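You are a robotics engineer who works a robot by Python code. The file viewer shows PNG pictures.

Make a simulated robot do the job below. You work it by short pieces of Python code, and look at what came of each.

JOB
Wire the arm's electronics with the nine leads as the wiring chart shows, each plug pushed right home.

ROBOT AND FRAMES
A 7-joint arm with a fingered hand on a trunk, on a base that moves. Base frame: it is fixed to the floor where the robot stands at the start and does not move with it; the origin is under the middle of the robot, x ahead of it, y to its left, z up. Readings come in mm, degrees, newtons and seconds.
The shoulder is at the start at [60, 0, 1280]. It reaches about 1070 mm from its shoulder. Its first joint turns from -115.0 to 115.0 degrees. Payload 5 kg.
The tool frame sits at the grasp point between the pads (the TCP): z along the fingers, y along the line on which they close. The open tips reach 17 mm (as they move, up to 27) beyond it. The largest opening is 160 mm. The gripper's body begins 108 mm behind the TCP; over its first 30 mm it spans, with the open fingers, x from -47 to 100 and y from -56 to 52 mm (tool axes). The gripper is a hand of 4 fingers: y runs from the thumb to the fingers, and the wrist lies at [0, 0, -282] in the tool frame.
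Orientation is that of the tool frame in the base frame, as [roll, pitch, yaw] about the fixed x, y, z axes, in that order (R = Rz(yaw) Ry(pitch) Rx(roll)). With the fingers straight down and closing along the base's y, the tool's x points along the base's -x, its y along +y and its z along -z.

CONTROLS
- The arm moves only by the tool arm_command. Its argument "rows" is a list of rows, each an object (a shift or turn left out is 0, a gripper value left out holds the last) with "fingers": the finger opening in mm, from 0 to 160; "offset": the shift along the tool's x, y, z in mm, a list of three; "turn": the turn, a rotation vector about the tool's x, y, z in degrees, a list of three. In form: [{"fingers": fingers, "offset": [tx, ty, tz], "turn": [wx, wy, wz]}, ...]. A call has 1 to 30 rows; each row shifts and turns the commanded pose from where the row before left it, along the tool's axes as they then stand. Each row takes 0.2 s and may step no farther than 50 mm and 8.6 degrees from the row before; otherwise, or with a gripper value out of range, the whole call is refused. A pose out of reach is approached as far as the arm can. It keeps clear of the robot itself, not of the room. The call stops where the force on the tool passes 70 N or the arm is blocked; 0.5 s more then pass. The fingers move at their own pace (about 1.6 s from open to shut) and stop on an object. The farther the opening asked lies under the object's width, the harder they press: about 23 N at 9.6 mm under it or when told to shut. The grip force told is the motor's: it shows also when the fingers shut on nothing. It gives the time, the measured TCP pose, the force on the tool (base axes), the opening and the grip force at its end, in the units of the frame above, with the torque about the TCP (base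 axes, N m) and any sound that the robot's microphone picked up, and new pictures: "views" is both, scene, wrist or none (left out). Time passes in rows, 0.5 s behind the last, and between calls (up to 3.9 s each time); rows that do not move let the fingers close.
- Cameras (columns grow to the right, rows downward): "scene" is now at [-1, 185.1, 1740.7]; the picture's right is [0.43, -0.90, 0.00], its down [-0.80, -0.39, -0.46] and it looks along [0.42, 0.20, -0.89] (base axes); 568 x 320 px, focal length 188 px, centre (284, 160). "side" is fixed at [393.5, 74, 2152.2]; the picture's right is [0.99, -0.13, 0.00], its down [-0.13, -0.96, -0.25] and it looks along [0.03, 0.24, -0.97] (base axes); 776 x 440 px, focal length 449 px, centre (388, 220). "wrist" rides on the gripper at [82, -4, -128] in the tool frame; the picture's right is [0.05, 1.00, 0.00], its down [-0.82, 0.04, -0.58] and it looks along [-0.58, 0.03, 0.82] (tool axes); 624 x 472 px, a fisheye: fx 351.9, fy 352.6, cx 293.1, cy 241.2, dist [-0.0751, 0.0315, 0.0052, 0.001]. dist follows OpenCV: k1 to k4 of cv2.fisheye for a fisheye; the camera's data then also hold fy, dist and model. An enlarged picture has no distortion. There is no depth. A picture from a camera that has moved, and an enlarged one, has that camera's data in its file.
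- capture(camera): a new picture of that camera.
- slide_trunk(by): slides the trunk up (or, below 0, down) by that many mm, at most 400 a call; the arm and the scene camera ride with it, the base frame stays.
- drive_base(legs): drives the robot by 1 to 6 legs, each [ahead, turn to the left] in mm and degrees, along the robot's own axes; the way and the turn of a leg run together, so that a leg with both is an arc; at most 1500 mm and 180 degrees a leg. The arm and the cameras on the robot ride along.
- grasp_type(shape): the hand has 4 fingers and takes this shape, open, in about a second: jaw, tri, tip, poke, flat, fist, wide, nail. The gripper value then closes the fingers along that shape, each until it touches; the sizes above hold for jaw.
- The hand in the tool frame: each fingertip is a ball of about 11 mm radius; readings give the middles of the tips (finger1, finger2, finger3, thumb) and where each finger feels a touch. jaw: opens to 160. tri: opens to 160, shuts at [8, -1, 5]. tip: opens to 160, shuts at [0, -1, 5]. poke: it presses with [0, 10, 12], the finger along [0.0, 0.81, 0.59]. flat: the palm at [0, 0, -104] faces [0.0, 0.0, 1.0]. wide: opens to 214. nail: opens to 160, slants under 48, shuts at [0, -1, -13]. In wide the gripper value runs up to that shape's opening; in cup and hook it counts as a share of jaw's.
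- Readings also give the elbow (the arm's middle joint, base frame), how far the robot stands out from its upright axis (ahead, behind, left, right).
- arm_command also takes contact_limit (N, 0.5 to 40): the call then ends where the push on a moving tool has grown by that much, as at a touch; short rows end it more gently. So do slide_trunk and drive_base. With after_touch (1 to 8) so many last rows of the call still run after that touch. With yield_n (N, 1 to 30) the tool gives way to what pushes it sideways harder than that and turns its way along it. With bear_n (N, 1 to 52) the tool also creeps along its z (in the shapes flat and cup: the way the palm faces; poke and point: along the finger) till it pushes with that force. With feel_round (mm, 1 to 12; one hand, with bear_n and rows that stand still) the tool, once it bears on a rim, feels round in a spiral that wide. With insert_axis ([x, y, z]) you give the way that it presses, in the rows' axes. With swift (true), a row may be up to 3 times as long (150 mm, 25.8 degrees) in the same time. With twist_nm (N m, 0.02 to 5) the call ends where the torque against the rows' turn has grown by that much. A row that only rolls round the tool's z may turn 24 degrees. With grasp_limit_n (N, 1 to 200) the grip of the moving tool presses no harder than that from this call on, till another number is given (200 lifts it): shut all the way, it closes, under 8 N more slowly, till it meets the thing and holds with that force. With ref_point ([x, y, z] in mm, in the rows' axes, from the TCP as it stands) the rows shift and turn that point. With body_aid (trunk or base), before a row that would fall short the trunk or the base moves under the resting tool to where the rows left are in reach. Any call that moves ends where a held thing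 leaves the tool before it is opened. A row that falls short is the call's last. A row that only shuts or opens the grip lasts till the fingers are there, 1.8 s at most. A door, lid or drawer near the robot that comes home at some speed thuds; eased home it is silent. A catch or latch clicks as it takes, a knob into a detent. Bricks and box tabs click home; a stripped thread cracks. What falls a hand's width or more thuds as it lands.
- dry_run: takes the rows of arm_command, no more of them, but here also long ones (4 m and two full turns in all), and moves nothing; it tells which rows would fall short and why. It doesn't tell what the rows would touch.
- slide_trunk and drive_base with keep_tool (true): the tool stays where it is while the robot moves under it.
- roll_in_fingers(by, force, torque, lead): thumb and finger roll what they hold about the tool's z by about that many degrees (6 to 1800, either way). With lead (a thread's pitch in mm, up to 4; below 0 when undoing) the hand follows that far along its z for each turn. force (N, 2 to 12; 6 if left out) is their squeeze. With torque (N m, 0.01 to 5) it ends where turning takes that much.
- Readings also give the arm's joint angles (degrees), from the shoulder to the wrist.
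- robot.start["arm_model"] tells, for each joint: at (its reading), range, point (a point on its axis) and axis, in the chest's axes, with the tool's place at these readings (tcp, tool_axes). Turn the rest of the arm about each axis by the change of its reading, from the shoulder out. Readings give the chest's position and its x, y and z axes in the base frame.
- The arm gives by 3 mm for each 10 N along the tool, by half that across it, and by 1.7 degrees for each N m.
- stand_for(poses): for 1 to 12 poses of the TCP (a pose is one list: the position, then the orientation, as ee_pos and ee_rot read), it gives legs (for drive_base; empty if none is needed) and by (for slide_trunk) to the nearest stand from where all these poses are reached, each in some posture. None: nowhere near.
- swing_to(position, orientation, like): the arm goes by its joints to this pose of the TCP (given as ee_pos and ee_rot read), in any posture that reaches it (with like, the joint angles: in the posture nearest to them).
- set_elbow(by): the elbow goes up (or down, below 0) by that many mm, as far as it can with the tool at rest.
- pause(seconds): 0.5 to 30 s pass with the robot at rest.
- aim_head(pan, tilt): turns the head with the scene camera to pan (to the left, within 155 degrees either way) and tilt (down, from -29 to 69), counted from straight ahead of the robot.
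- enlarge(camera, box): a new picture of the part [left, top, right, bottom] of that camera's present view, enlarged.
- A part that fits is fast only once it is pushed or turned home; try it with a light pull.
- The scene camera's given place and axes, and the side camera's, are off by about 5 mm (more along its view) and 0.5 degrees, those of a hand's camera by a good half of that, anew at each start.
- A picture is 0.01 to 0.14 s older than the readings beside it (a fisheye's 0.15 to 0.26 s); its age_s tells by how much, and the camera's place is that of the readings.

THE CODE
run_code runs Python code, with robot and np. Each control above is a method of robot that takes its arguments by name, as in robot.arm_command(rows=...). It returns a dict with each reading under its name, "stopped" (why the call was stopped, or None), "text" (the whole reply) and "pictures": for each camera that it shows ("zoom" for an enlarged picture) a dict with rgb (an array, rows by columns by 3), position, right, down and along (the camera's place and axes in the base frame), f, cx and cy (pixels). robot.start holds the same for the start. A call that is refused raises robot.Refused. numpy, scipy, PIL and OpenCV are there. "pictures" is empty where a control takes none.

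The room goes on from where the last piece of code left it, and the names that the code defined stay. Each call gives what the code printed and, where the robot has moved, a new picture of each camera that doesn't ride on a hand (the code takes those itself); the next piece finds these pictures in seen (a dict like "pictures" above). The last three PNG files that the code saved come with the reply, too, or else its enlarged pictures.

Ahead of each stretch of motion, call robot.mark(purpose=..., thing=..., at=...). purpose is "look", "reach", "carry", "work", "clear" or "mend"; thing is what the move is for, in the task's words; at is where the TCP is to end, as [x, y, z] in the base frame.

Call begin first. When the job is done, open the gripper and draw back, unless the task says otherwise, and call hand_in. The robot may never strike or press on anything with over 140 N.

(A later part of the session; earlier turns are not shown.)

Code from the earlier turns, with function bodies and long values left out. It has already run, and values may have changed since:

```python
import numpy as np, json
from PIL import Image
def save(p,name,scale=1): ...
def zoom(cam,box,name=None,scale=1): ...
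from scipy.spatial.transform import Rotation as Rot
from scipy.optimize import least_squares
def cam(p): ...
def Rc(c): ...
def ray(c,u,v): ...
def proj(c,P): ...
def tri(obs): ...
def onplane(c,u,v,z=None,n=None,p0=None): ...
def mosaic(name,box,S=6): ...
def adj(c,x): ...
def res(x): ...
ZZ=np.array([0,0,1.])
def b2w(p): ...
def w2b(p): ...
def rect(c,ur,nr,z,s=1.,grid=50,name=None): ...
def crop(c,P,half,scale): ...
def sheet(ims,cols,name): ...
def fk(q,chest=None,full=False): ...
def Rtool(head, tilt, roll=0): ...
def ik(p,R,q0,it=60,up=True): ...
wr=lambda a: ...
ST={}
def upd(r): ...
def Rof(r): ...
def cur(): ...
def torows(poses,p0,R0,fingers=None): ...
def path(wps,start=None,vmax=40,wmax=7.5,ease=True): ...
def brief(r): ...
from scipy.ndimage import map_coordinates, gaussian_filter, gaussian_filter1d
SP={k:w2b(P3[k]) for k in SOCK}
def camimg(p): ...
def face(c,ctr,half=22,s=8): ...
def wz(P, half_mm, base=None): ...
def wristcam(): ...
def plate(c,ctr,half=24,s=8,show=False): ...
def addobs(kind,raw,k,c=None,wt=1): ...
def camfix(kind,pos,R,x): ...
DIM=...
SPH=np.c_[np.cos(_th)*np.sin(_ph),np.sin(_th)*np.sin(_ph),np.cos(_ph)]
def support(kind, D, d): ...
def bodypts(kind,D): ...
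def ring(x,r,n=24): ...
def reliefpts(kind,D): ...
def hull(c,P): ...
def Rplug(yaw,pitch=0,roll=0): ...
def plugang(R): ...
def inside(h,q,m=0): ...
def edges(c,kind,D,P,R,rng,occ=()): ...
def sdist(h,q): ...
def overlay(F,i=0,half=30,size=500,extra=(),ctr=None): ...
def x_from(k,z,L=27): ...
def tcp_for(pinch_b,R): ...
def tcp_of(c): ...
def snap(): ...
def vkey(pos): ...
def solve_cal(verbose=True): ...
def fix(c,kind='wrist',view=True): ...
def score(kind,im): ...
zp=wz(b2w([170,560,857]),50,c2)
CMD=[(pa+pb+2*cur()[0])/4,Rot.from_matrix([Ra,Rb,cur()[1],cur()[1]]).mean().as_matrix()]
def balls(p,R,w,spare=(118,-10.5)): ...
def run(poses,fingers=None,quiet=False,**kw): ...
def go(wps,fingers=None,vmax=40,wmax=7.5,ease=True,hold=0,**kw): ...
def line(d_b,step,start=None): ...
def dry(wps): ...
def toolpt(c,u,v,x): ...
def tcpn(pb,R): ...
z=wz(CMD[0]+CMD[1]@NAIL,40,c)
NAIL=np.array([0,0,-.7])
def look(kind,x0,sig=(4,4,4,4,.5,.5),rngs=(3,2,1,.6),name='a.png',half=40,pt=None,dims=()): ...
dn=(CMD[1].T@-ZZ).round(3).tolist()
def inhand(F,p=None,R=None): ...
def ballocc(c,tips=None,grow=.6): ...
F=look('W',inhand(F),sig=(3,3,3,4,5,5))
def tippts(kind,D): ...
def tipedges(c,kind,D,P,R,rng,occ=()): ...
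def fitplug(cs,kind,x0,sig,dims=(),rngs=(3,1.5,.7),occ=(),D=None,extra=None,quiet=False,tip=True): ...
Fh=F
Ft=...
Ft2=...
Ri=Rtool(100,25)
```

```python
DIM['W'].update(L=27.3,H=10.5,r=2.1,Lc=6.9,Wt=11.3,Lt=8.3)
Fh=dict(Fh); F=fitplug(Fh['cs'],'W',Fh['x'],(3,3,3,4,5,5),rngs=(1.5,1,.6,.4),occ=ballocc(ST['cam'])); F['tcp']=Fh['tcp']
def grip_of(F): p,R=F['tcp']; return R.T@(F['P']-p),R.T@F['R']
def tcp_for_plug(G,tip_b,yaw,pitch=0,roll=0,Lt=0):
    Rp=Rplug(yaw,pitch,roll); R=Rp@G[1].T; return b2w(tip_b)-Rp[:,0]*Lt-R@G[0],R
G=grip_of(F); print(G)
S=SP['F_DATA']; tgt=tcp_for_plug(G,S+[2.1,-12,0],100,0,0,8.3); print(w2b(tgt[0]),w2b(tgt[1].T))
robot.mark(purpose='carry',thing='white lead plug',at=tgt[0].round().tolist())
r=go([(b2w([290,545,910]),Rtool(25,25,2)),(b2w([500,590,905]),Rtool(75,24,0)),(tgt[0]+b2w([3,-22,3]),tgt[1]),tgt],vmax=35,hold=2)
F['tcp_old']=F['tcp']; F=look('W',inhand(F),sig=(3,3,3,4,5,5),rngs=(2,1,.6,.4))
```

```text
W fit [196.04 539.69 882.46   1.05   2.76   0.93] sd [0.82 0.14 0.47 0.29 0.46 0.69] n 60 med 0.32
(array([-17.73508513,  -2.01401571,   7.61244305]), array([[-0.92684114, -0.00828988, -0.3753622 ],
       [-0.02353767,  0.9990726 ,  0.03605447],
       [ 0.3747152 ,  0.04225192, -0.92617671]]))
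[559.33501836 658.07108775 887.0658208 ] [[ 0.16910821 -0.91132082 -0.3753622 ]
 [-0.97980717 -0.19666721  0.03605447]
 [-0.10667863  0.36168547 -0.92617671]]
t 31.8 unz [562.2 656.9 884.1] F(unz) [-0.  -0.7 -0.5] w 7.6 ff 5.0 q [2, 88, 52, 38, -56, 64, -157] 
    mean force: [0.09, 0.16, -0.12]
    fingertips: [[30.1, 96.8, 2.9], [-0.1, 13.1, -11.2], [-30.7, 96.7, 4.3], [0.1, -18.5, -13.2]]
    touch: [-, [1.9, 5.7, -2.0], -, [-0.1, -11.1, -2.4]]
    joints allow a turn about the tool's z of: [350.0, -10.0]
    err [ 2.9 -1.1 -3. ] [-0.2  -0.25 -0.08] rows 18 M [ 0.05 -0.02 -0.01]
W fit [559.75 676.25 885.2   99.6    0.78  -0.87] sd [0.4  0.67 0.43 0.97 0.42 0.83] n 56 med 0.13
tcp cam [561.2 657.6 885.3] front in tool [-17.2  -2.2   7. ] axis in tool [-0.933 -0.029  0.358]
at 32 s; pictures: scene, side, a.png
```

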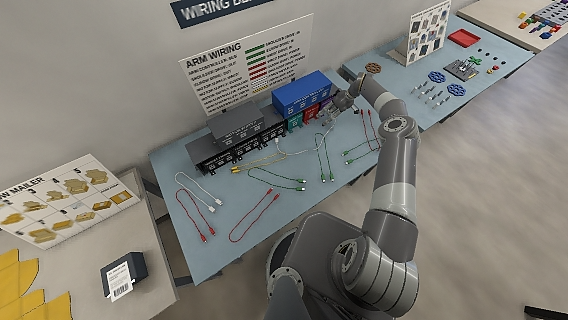

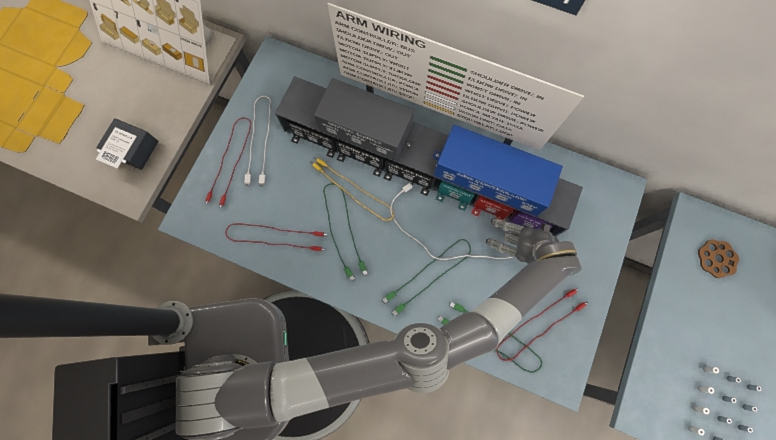

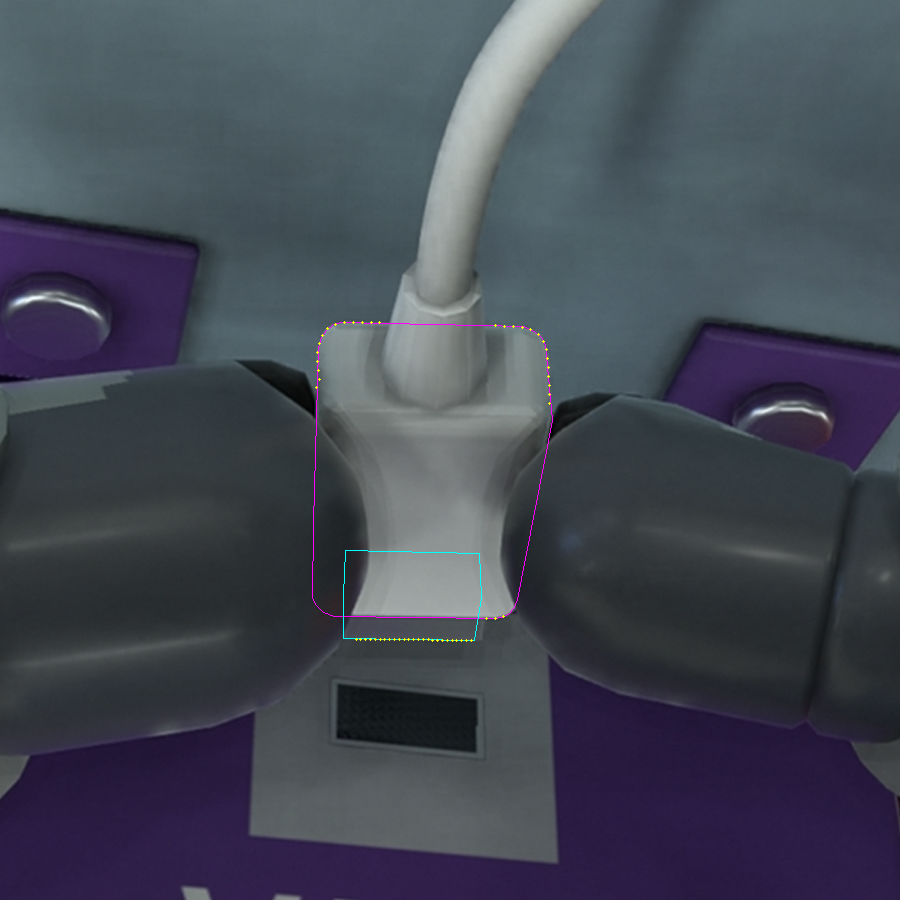

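```python
HOLE={'G':(13.1,9.1),'W':(13.2,5.5),'R':(6.4,6.4),'Y':(4.4,4.4)}
def sockfit(F,key,dims=False,quiet=False,usehole=True):
    c=F['cs'][0]; kind=F['kind']; hw,hh=HOLE[kind]
    if 'F' not in c: c['F']=gaussian_filter(c['rgb'].astype(np.float32),(.8,.8,0))
    g=c['F'].min(2); occ=[hull(c,o) for o in ballocc(F.get('c',ST['cam']),grow=1.5)]+[hull(c,np.r_[bodypts(kind,F['D']),tippts(kind,F['D'])]@F['R'].T+F['P'])]
    def model(x):
        hw,hh=x[3:5]; M=[]
        for t in np.linspace(-.92,.92,24): M+=[((t*14,13),(0,1),1),((-14,t*13),(-1,0),1),((14,t*13),(1,0),1)]
        if usehole:
            if kind in'GW':
                for t in np.linspace(-.8,.8,10): M+=[((t*hw/2,hh/2),(0,1),-1),((t*hw/2,-hh/2),(0,-1),-1),((-hw/2,t*hh/2),(-1,0),-1),((hw/2,t*hh/2),(1,0),-1)]
            else:
                for a in np.linspace(0,6.283,24,endpoint=False): M.append(((hw/2*np.cos(a),hw/2*np.sin(a)),(np.cos(a),np.sin(a)),-1))
        return np.array([m[0] for m in M]),np.array([m[1] for m in M]),np.array([m[2] for m in M])
    x0=np.r_[SP[key],hw,hh]; x=x0.copy()
    W3=lambda x,a:b2w(np.stack([x[0]+a[...,0],np.full(a.shape[:-1],x[1]),x[2]+a[...,1]],-1))
    for rng in(3,1.2,.5):
        A,Nn,sg=model(x); q=proj(c,W3(x,A)); ok=np.ones(len(A),bool)
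        for h in occ: ok&=~inside(h,q,6)
        o=np.linspace(-rng,rng,61); rays=[];idx=[]
        for i in np.where(ok)[0]:
            qq=proj(c,W3(x,A[i]+o[:,None]*Nn[i]))
            if qq.min()<2 or qq.max()>g.shape[0]-2: continue
            pr=map_coordinates(g,[qq[:,1]-.5,qq[:,0]-.5],order=1); gr=-sg[i]*gaussian_filter1d(pr,1,order=1)/(o[1]-o[0]); j=gr.argmax()
            if j<2 or j>58 or gr[j]<25: continue
            w=np.clip(gr-.5*gr[j],0,None); w[np.abs(o-o[j])>.3]=0; oo=w@o/w.sum()
            rays.append(w2b(W3(x,A[i]+oo*Nn[i])-c['position'])); idx.append(i)
        rays=np.array(rays); C=w2b(c['position'])
        def f(x):
            A,Nn,_=model(x); Pp=C+rays*((x[1]-C[1])/rays[:,1])[:,None]; e=((Pp[:,[0,2]]-x[[0,2]]-A[idx])*Nn[idx]).sum(1)/.06/max(1,rng)
            return np.r_[np.sign(e)*np.sqrt(np.log1p(e**2)),(x-x0)/np.r_[2,.6,2,[.5 if dims else .02]*2]*1.5]
        s=least_squares(f,x); x=s.x
    if not quiet: print('socket',key,x.round(2),'d',(x[:3]-SP[key]).round(2),'n',len(idx),'med',np.median(np.abs(s.fun)).round(2))
    F['S']=x[:3]; F['sockpts']=W3(x,model(x)[0]); return x[:3]
def rel(F):
    tip=w2b(F['P']+F['R'][:,0]*F['D']['Lt']); d=tip-F['S']; a=w2b(F['R'][:,0])
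    print('tip-socket',d.round(2),'axis at mouth',(d-a*d[1]/a[1])[[0,2]].round(2),'body gap %.2f'%(F['S'][1]-w2b(F['P'])[1]),'ang',F['x'][3:].round(1))
    p,R=F['tcp']; print('finger3 gap to face %.1f'%(F['S'][1]-w2b(p+R@ST['fingertips'][2])[1]-11))
    return d
sockfit(F,'F_DATA',dims=True); d=rel(F)
Image.fromarray(face(F['cs'][0],F['S'],18,25)).save('a.png')
zoom('side',[470,190,570,270],'b.png',1.5)
```

```text
socket F_DATA [555.67 696.61 887.87  13.1    5.45] d [ 1.71 -0.94  1.27] n 89 med 0.47
tip-socket [  2.69 -12.18  -2.56] axis at mouth [ 0.63 -2.39] body gap 20.36 ang [99.6  0.8 -0.9]
finger3 gap to face 17.4
at 32 s; pictures: a.png, b.png
```

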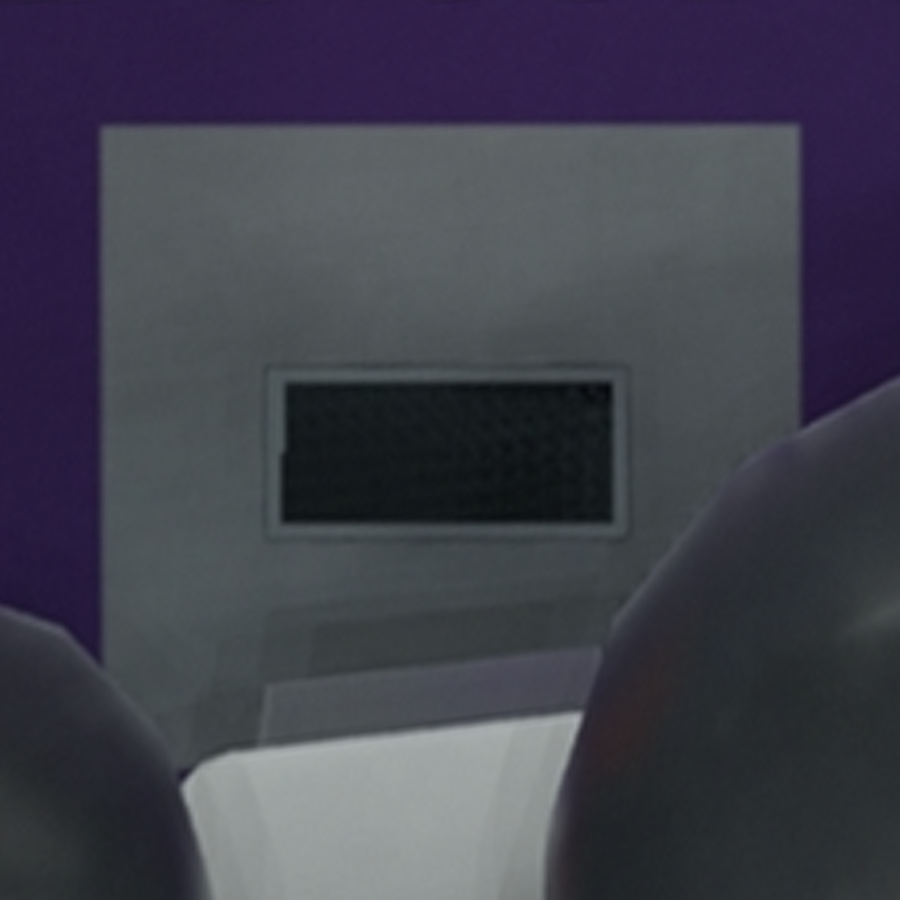

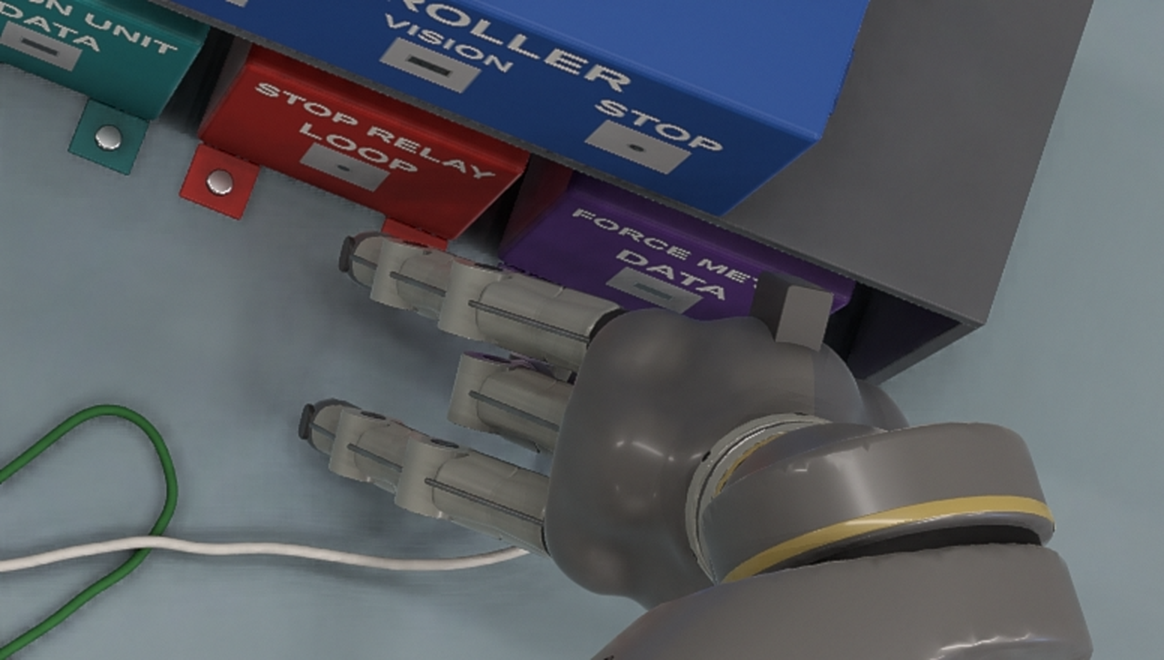

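```python
za=fix(camimg(zoom('side',[515,215,560,245],'a.png',1.5)),'side'); zb=fix(camimg(zoom('scene',[310,85,365,125],'b.png',2)),'scene')
print(za['rgb'].shape,zb['rgb'].shape)
```

```text
(440, 776, 3) (320, 568, 3)
at 32 s; pictures: a.png, b.png
```

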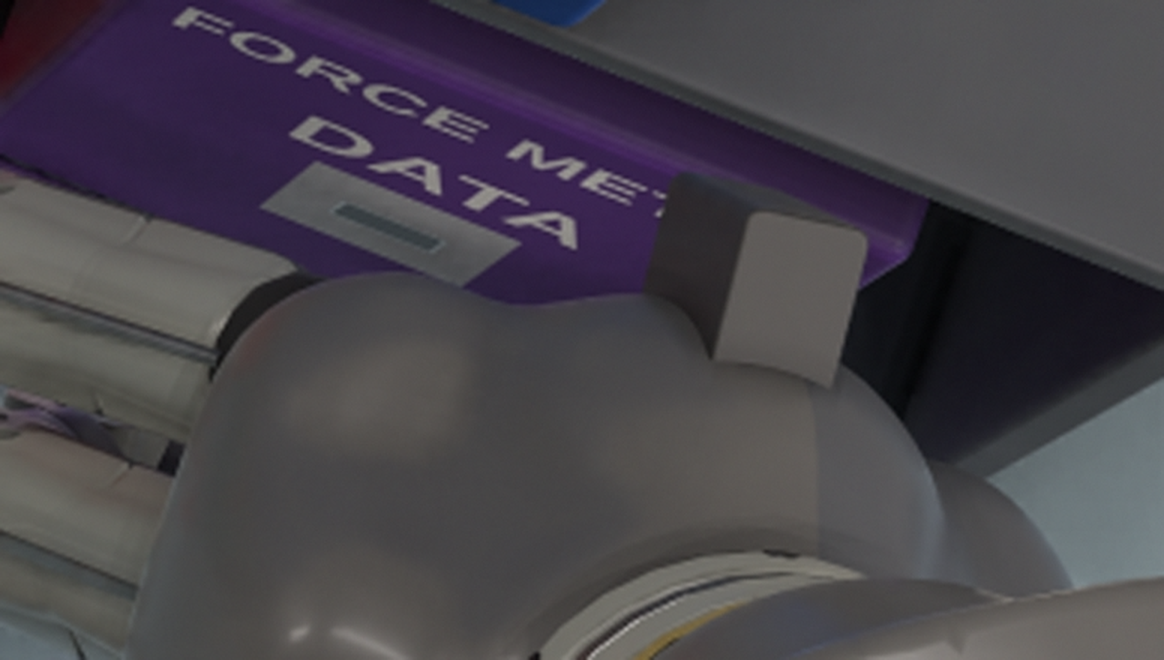

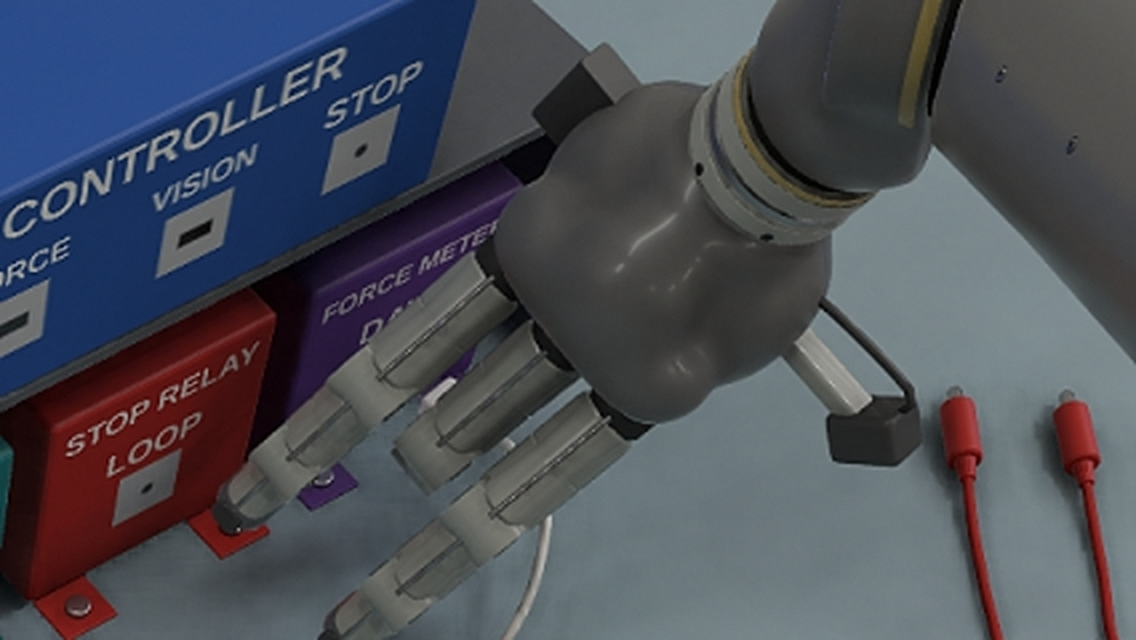

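```python
p,R=cur()
for a,b in(((752,212),(582,60)),((866,232),(606,42)),((678,172),(533,111))):
    P,e=tri([(za,a[0]/1.5,a[1]/1.5),(zb,b[0]/2,b[1]/2)]); print(w2b(P).round(1),(R.T@(P-p)).round(1),np.round(e,1))
```

```text
[ 557.8  657.7 1055.1] [ -65.     9.7 -158. ] [0.1 0.1]
[ 570.8  660.8 1054. ] [ -65.1   -3.6 -157.1] [0. 0.]
[ 554.9  668.6 1027.4] [ -65.1    9.5 -128. ] [0.1 0.1]
at 32 s; pictures: none, as the robot has not moved
```

```python
def moveplug(F,tip_rel,ang,step=3,hold=2,**kw):
    # rigid move of the hand that takes the plug's tip to socket+tip_rel with these angles
    Rp=Rplug(*ang); dR=Rp@F['R'].T; tip0=F['P']+F['R'][:,0]*F['D']['Lt']; tip1=b2w(F['S']+np.array(tip_rel)); p,R=F['tcp']
    dp=tip1+dR@(p-tip0)-p
    return go([(CMD[0]+dp,dR@CMD[1])],vmax=step,wmax=2,ease=False,hold=hold,**kw)
def relook(F,key,name='a.png',half=30,sig=(2,2,2,3,3,3),rngs=(2,1,.6,.4)):
    c=snap(); p,R=tcp_of(c); kind=F['kind']; x0=inhand(F,p,R)
    z=wz(b2w(x0[:3])-Rplug(*x0[3:])[:,0]*6,half,c); G=fitplug([fix(z,view=False)],kind,x0,sig,rngs=rngs,occ=ballocc(c)); G['tcp']=(p,R); G['z']=z; G['c']=c
    print('front in tool',(R.T@(G['P']-p)).round(1),'axis in tool',(R.T@G['R'][:,0]).round(3))
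    if key: sockfit(G,key); rel(G)
    I=overlay(G,0,half*.85,900,ctr=G['P']-G['R'][:,0]*6); I.save(name); return G
r=moveplug(F,[.6,-2.2,0],[99.6,.5,0])
F=relook(F,'F_DATA')
```

```text
t 33.0 unz [558.5 667.9 886.9] F(unz) [-0.3  0.7 -1.3] w 7.6 ff 5.2 q [-2, 90, 52, 30, -56, 69, -160] 
    mean force: [-0.01, 0.35, -0.56]
    fingertips: [[30.1, 96.8, 2.9], [-0.1, 13.1, -11.2], [-30.7, 96.7, 4.3], [0.1, -18.5, -13.2]]
    touch: [-, [2.2, 5.6, -2.1], -, [-0.1, -11.1, -1.8]]
    joints allow a turn about the tool's z of: [340.0, -10.0]
    err [ 1.2 -0.2 -2.9] [-0.46 -0.15 -0.18] rows 6 M [-0.   -0.01 -0.01]
W fit [556.25 686.87 888.06 100.85   0.38   1.22] sd [0.17 0.48 0.32 0.27 0.31 0.55] n 62 med 0.15
front in tool [-17.   -1.7   6.5] axis in tool [-0.933 -0.007  0.36 ]
socket F_DATA [555.35 696.9  887.46  13.2    5.49] d [ 1.39 -0.66  0.86] n 43 med 0.25
tip-socket [-0.66 -1.88  0.65] axis at mouth [-1.02  0.67] body gap 10.03 ang [100.9   0.4   1.2]
finger3 gap to face 6.4
at 33 s; pictures: scene, side, a.png
```

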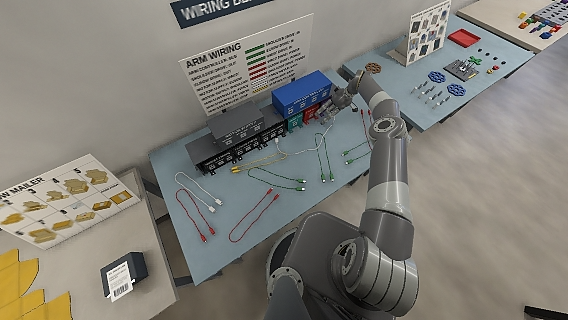

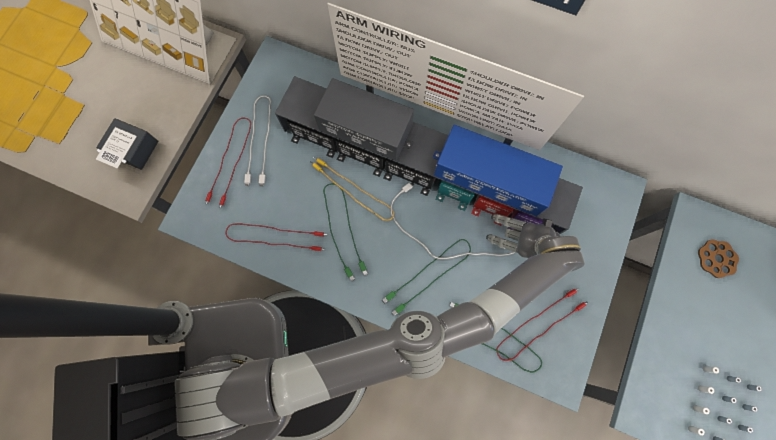

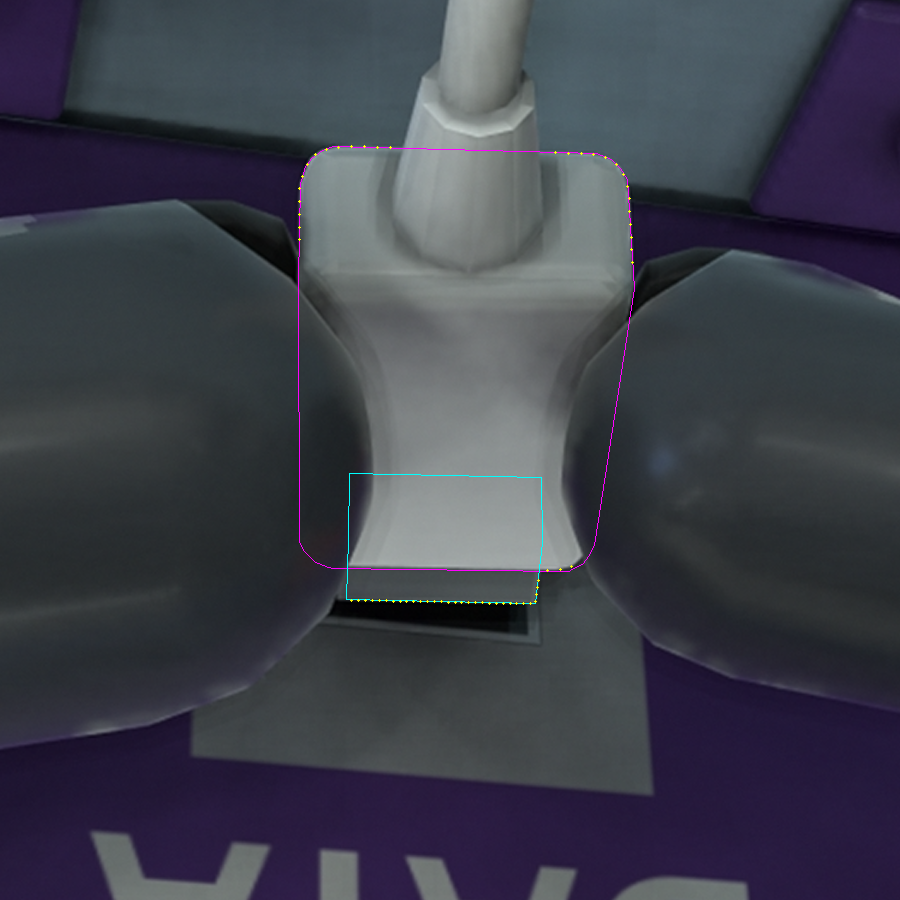

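```python
robot.mark(purpose='work',thing='white lead plug into FORCE METER: DATA',at=(CMD[0]+b2w([0,10,0])).round().tolist())
dR=Rplug(100.9,.4,0.2)@F['R'].T
p1=(CMD[0]+b2w([1.2,.3,-.55]),dR@CMD[1])
r=run([p1]+line([-.9,6.0,0],.8,p1),contact_limit=3)
F=relook(F,'F_DATA')
```

```text
t 34.9 unz [559.7 669.7 885. ] F(unz) [-0.3  1.   0.7] w 7.7 ff 7.8 q [-2, 90, 52, 30, -56, 68, -160] STOP:stopped in row 7: the force on the tool changed by as much as was asked; the commanded pose now lies on the row's line, as far along as the tool got
    fingertips: [[30.0, 95.1, 3.9], [0.5, 13.1, -12.1], [-30.4, 94.6, 4.6], [0.1, -18.5, -13.2]]
    touch: [-, [1.9, 5.8, -1.6], -, [-0.6, -11.2, -0.5]]
    joints allow a turn about the tool's z of: [340.0, -10.0]
    stopped in row 7: the force on the tool changed by as much as was asked; the commanded pose now lies on the row's line, as far along as the tool got
    err [ 2.2 -4.7 -4.2] [-0.45  0.23 -0.08] rows 9 M [ 0.03 -0.02  0.05]
W fit [556.16 688.22 887.8  101.51   1.77   2.26] sd [0.16 0.46 0.31 0.24 0.33 0.58] n 63 med 0.27
front in tool [-16.4  -1.4   5.9] axis in tool [-0.941  0.004  0.337]
socket F_DATA [554.41 696.72 887.42  13.2    5.5 ] d [ 0.45 -0.84  0.82] n 41 med 0.26
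tip-socket [ 0.09 -0.38  0.64] axis at mouth [0.02 0.65] body gap 8.51 ang [101.5   1.8   2.3]
finger3 gap to face 4.0
at 35 s; pictures: scene, side, a.png
```

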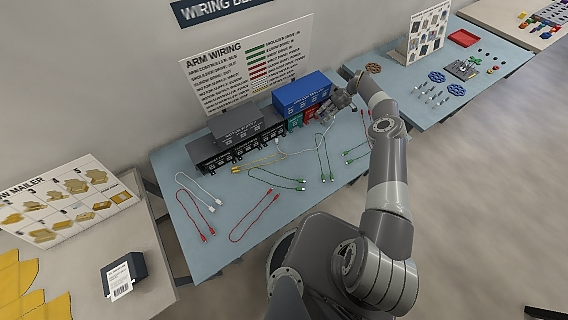

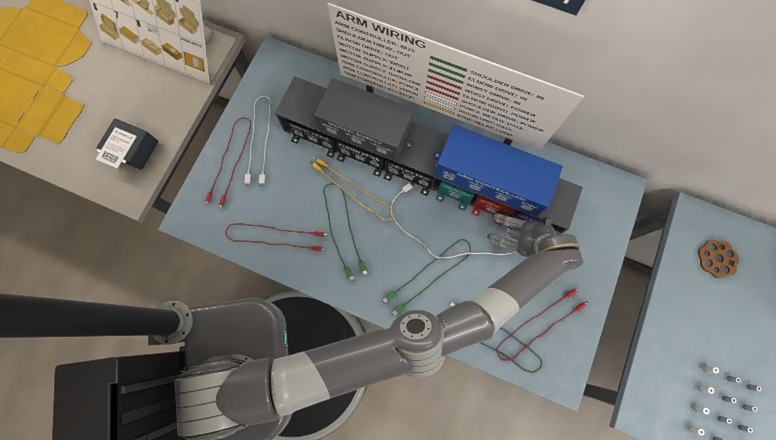

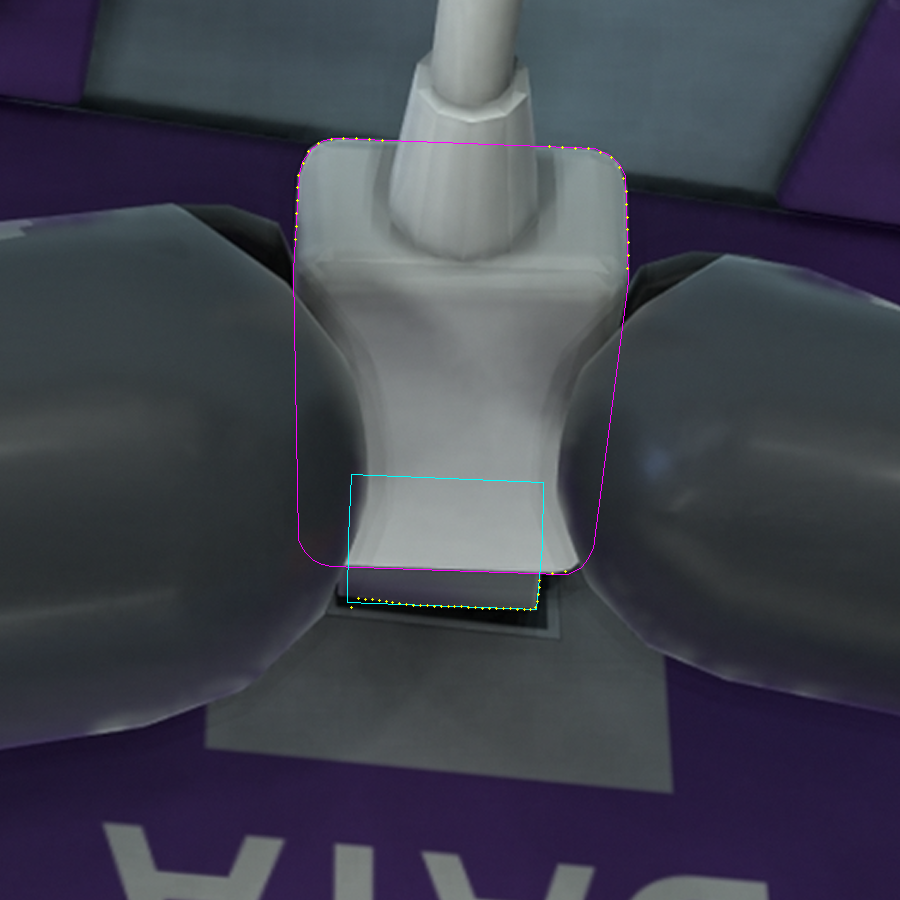

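```python
c=ST['cam']; x,y=proj(fix(c,view=False),b2w(F['S']))
zz=camimg(zoom('wrist',[x-30,y-30,x+30,y+30])); im=(np.clip(zz['rgb']/130.,0,1)**.7*255).astype(np.uint8); Image.fromarray(im).resize((1248,1248),Image.LANCZOS).save('a.png'); print(zz['f'])
x,y=proj(fix(cam(seen['scene']),'scene'),b2w(F['S'])); zz2=camimg(zoom('scene',[x-14,y-8,x+14,y+8],'b.png',2))
```

```text
2327.8
at 35 s; pictures: a.png, b.png
```

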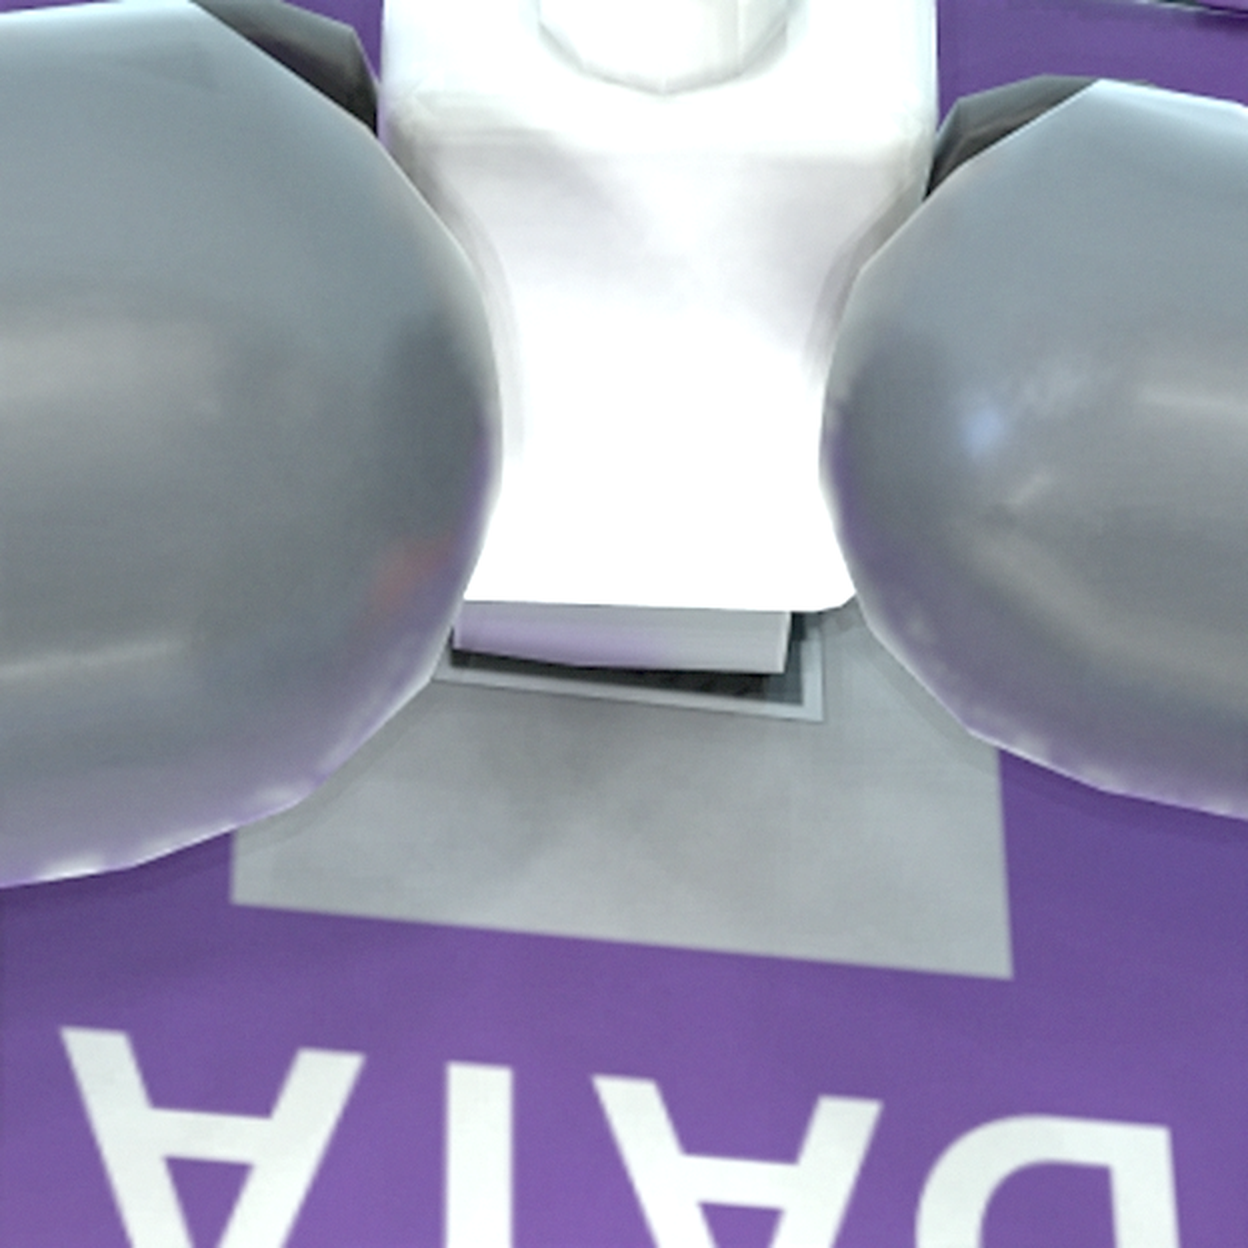

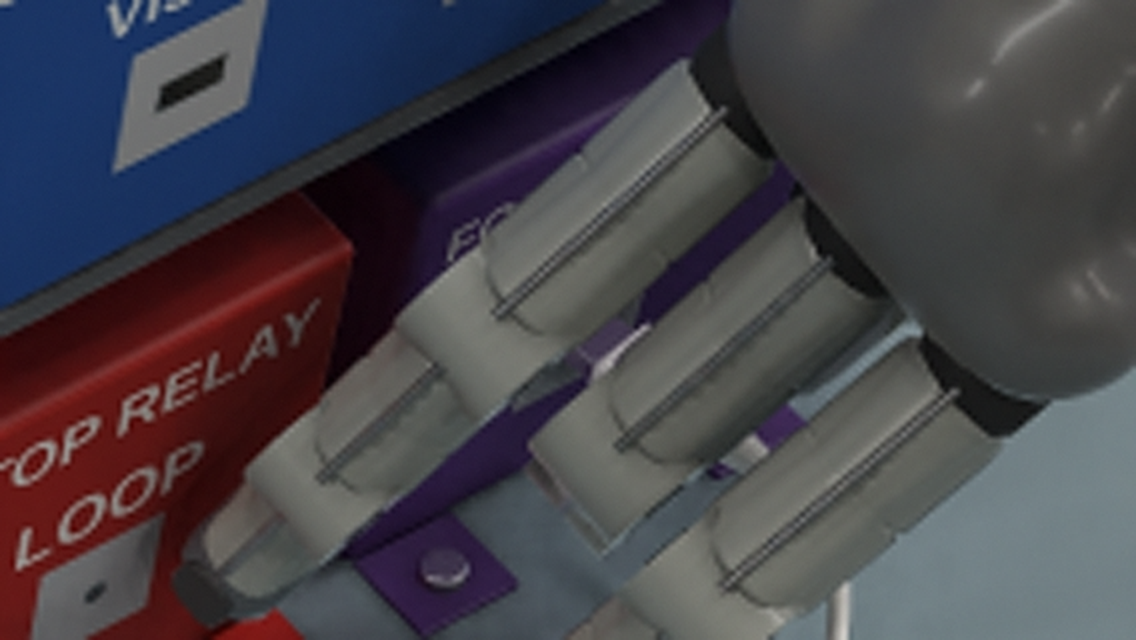

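```python
DIM['W'].update(Wt=11.7)
def slide(d_b,n,dyaw=0,pre=(0,0,0),about=None):
    p,R=CMD; a=p+R@NAIL if about is None else about; out=[]
    for i in range(1,n+1):
        dR=Rot.from_euler('z',dyaw*i/n,degrees=True).as_matrix(); out.append((a+dR@(p-a)+b2w(np.array(pre)+np.array(d_b)*i/n),dR@R))
    return out
r=run(slide([-2.0,5,0],7,1.0,(0,0,.6)),contact_limit=7)
F=relook(F,'F_DATA')
```

```text
t 36.8 unz [559.1 674.6 887. ] F(unz) [ 0.9 -2.9  0.1] w 7.5 ff 12.5 q [-4, 91, 51, 27, -56, 70, -162] 
    fingertips: [[30.3, 93.4, 4.0], [0.5, 13.1, -12.1], [-29.7, 94.6, 4.9], [0.1, -18.5, -13.2]]
    touch: [-, [1.3, 5.9, -2.0], -, [-0.4, -10.6, -0.1]]
    joints allow a turn about the tool's z of: [340.0, -10.0]
    err [ 1.4 -0.   1.4] [-0.2  -0.52 -0.18] rows 7 M [-0.01 -0.04 -0.03]
W fit [557.16 689.62 887.79 102.28   2.24   1.89] sd [0.15 0.39 0.28 0.23 0.32 0.55] n 68 med 0.31
front in tool [-13.1  -1.7   4.7] axis in tool [-0.948  0.001  0.319]
socket F_DATA [555.7  697.26 887.61  13.2    5.5 ] d [ 1.75 -0.3   1.01] n 31 med 0.29
tip-socket [-0.3   0.46  0.5 ] axis at mouth [-0.2   0.48] body gap 7.64 ang [102.3   2.2   1.9]
finger3 gap to face 1.9
at 37 s; pictures: scene, side, a.png
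```

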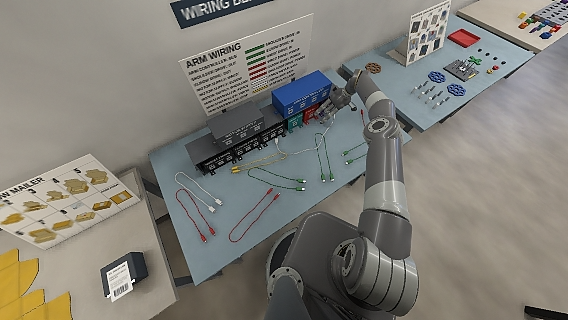

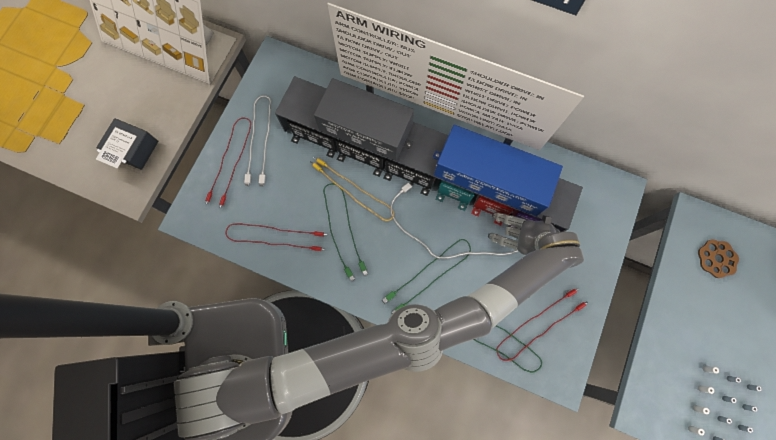

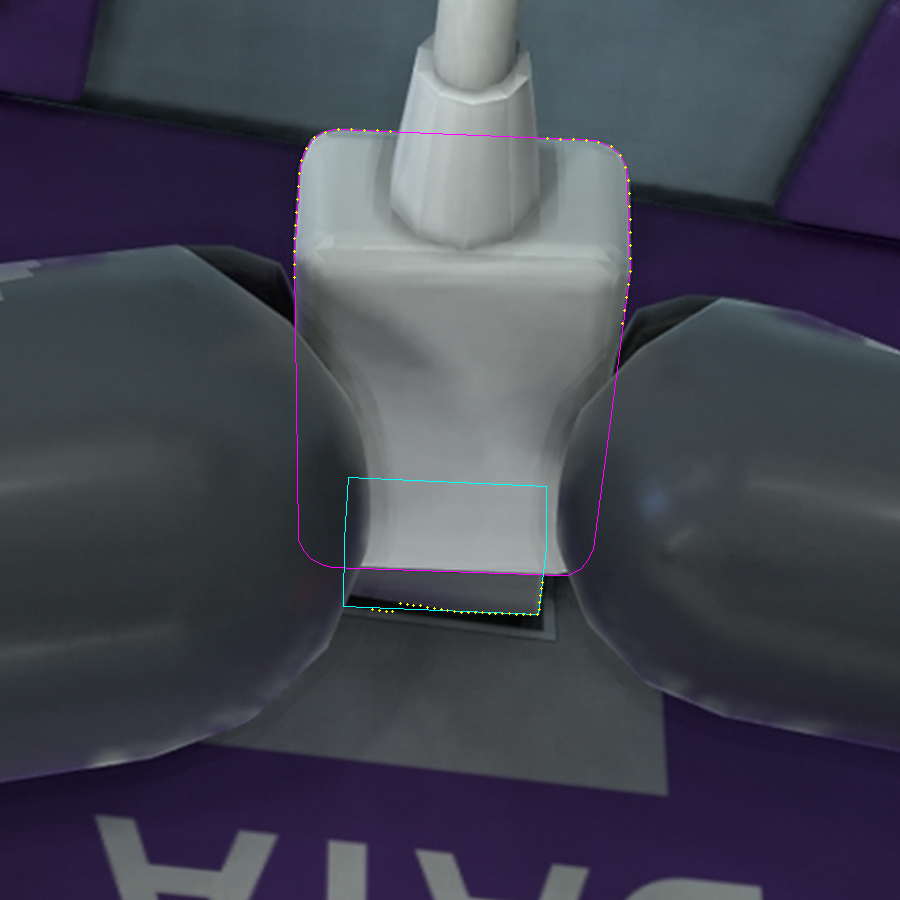

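```python
r=run(slide([-5.0,0.6,0.3],8,2.0),contact_limit=9)
F['x'][3]-=3
F=relook(F,'F_DATA',sig=(3,3,3,8,4,4),rngs=(3,2,1,.6,.4))
```

```text
t 38.7 unz [553.1 674.4 885.8] F(unz) [ 2.7 -3.4  0.7] w 7.2 ff 11.9 q [-4, 91, 52, 27, -56, 71, -165] 
    fingertips: [[30.3, 93.4, 4.0], [0.5, 13.1, -12.1], [-29.6, 95.3, 4.2], [0.1, -18.5, -13.2]]
    touch: [-, [4.1, 6.2, -2.3], -, [-0.3, -11.0, -1.1]]
    joints allow a turn about the tool's z of: [340.0, -10.0]
    err [ 0.3 -0.8 -0.1] [-0.2  -0.43  0.06] rows 8 M [ 0.01 -0.01 -0.03]
W fit [552.5  688.1  887.02 104.53   0.18   3.89] sd [0.16 0.39 0.28 0.25 0.29 0.53] n 65 med 0.13
front in tool [-11.8  -1.9   4.7] axis in tool [-0.935  0.004  0.356]
socket F_DATA [555.67 697.42 886.84  13.2    5.5 ] d [ 1.71 -0.14  0.24] n 28 med 0.13
tip-socket [-5.26 -1.29  0.21] axis at mouth [-5.59  0.22] body gap 9.32 ang [104.5   0.2   3.9]
finger3 gap to face 6.4
at 39 s; pictures: scene, side, a.png
```

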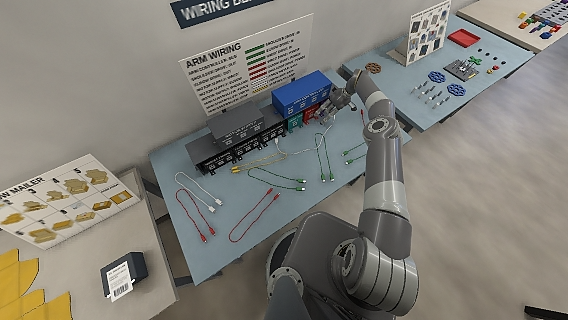

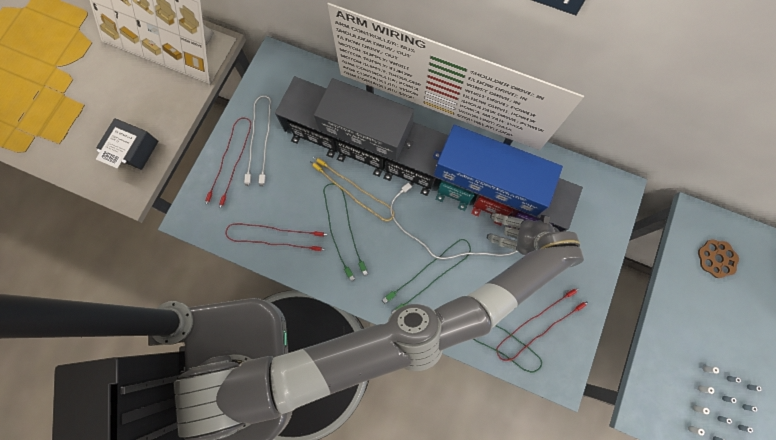

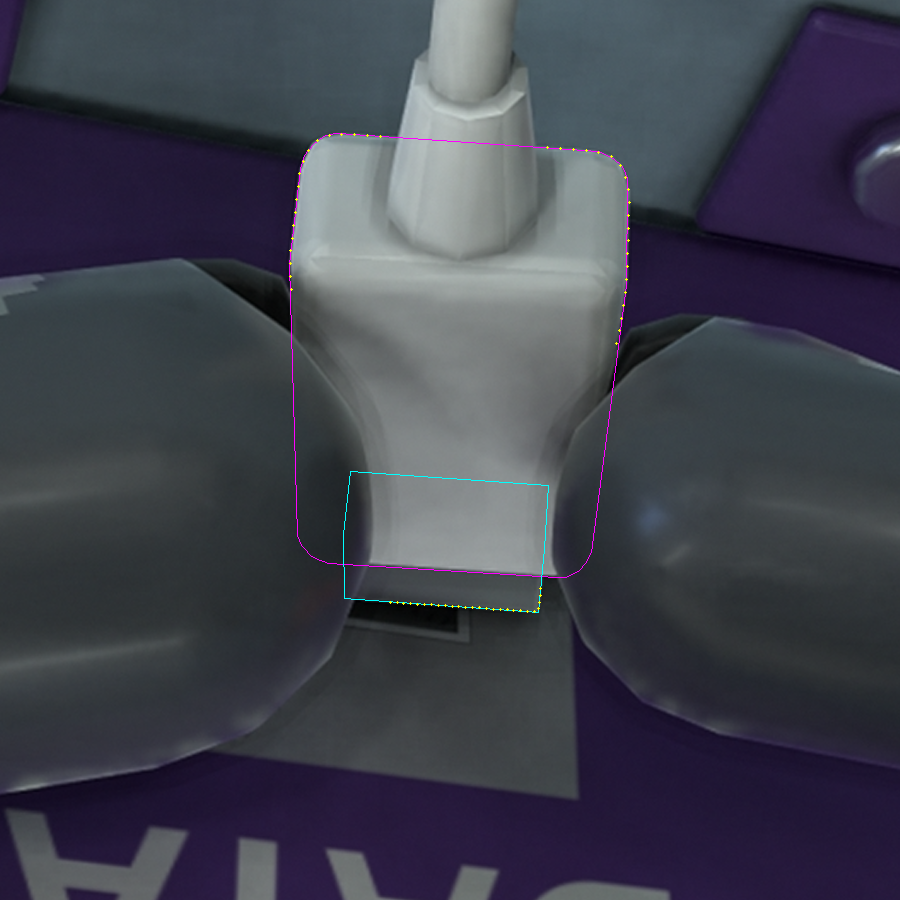

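```python
for k in range(3):
    r=upd(robot.pause(seconds=1.0)); print(w2b(r['mean force']).round(2),r['finger_force'],r['gripper_width'],r['fingertips'],r.get('touch'))
F=relook(F,'F_DATA')
```

```text
[ 1.21 -3.71 -0.03] 11.9 7.3 [[30.3, 93.4, 4.0], [0.5, 13.1, -12.1], [-29.6, 95.3, 4.2], [0.1, -18.5, -13.2]] [None, [3.1, 5.6, -2.6], None, [0.5, -10.8, -0.9]]
[ 1.73 -3.64  0.  ] 12.0 7.3 [[30.3, 93.4, 4.0], [0.5, 13.1, -12.1], [-29.6, 95.3, 4.2], [0.1, -18.5, -13.2]] [None, [3.0, 5.6, -1.4], None, [0.7, -10.9, -0.7]]
[ 1.57 -4.01  0.04] 11.7 7.3 [[30.3, 93.4, 4.0], [0.5, 13.1, -12.1], [-29.6, 95.3, 4.2], [0.1, -18.5, -13.2]] [None, [2.8, 5.5, -1.8], None, [1.9, -11.2, -2.1]]
W fit [552.49 688.03 887.12 104.44   0.19   3.47] sd [0.15 0.37 0.27 0.24 0.29 0.53] n 65 med 0.15
front in tool [-11.8  -1.9   4.5] axis in tool [-0.935  0.002  0.355]
socket F_DATA [555.68 697.44 886.91  13.2    5.5 ] d [ 1.73 -0.12  0.31] n 28 med 0.11
tip-socket [-5.26 -1.37  0.24] axis at mouth [-5.62  0.24] body gap 9.41 ang [104.4   0.2   3.5]
finger3 gap to face 6.4
at 42 s; pictures: scene, side, a.png
```

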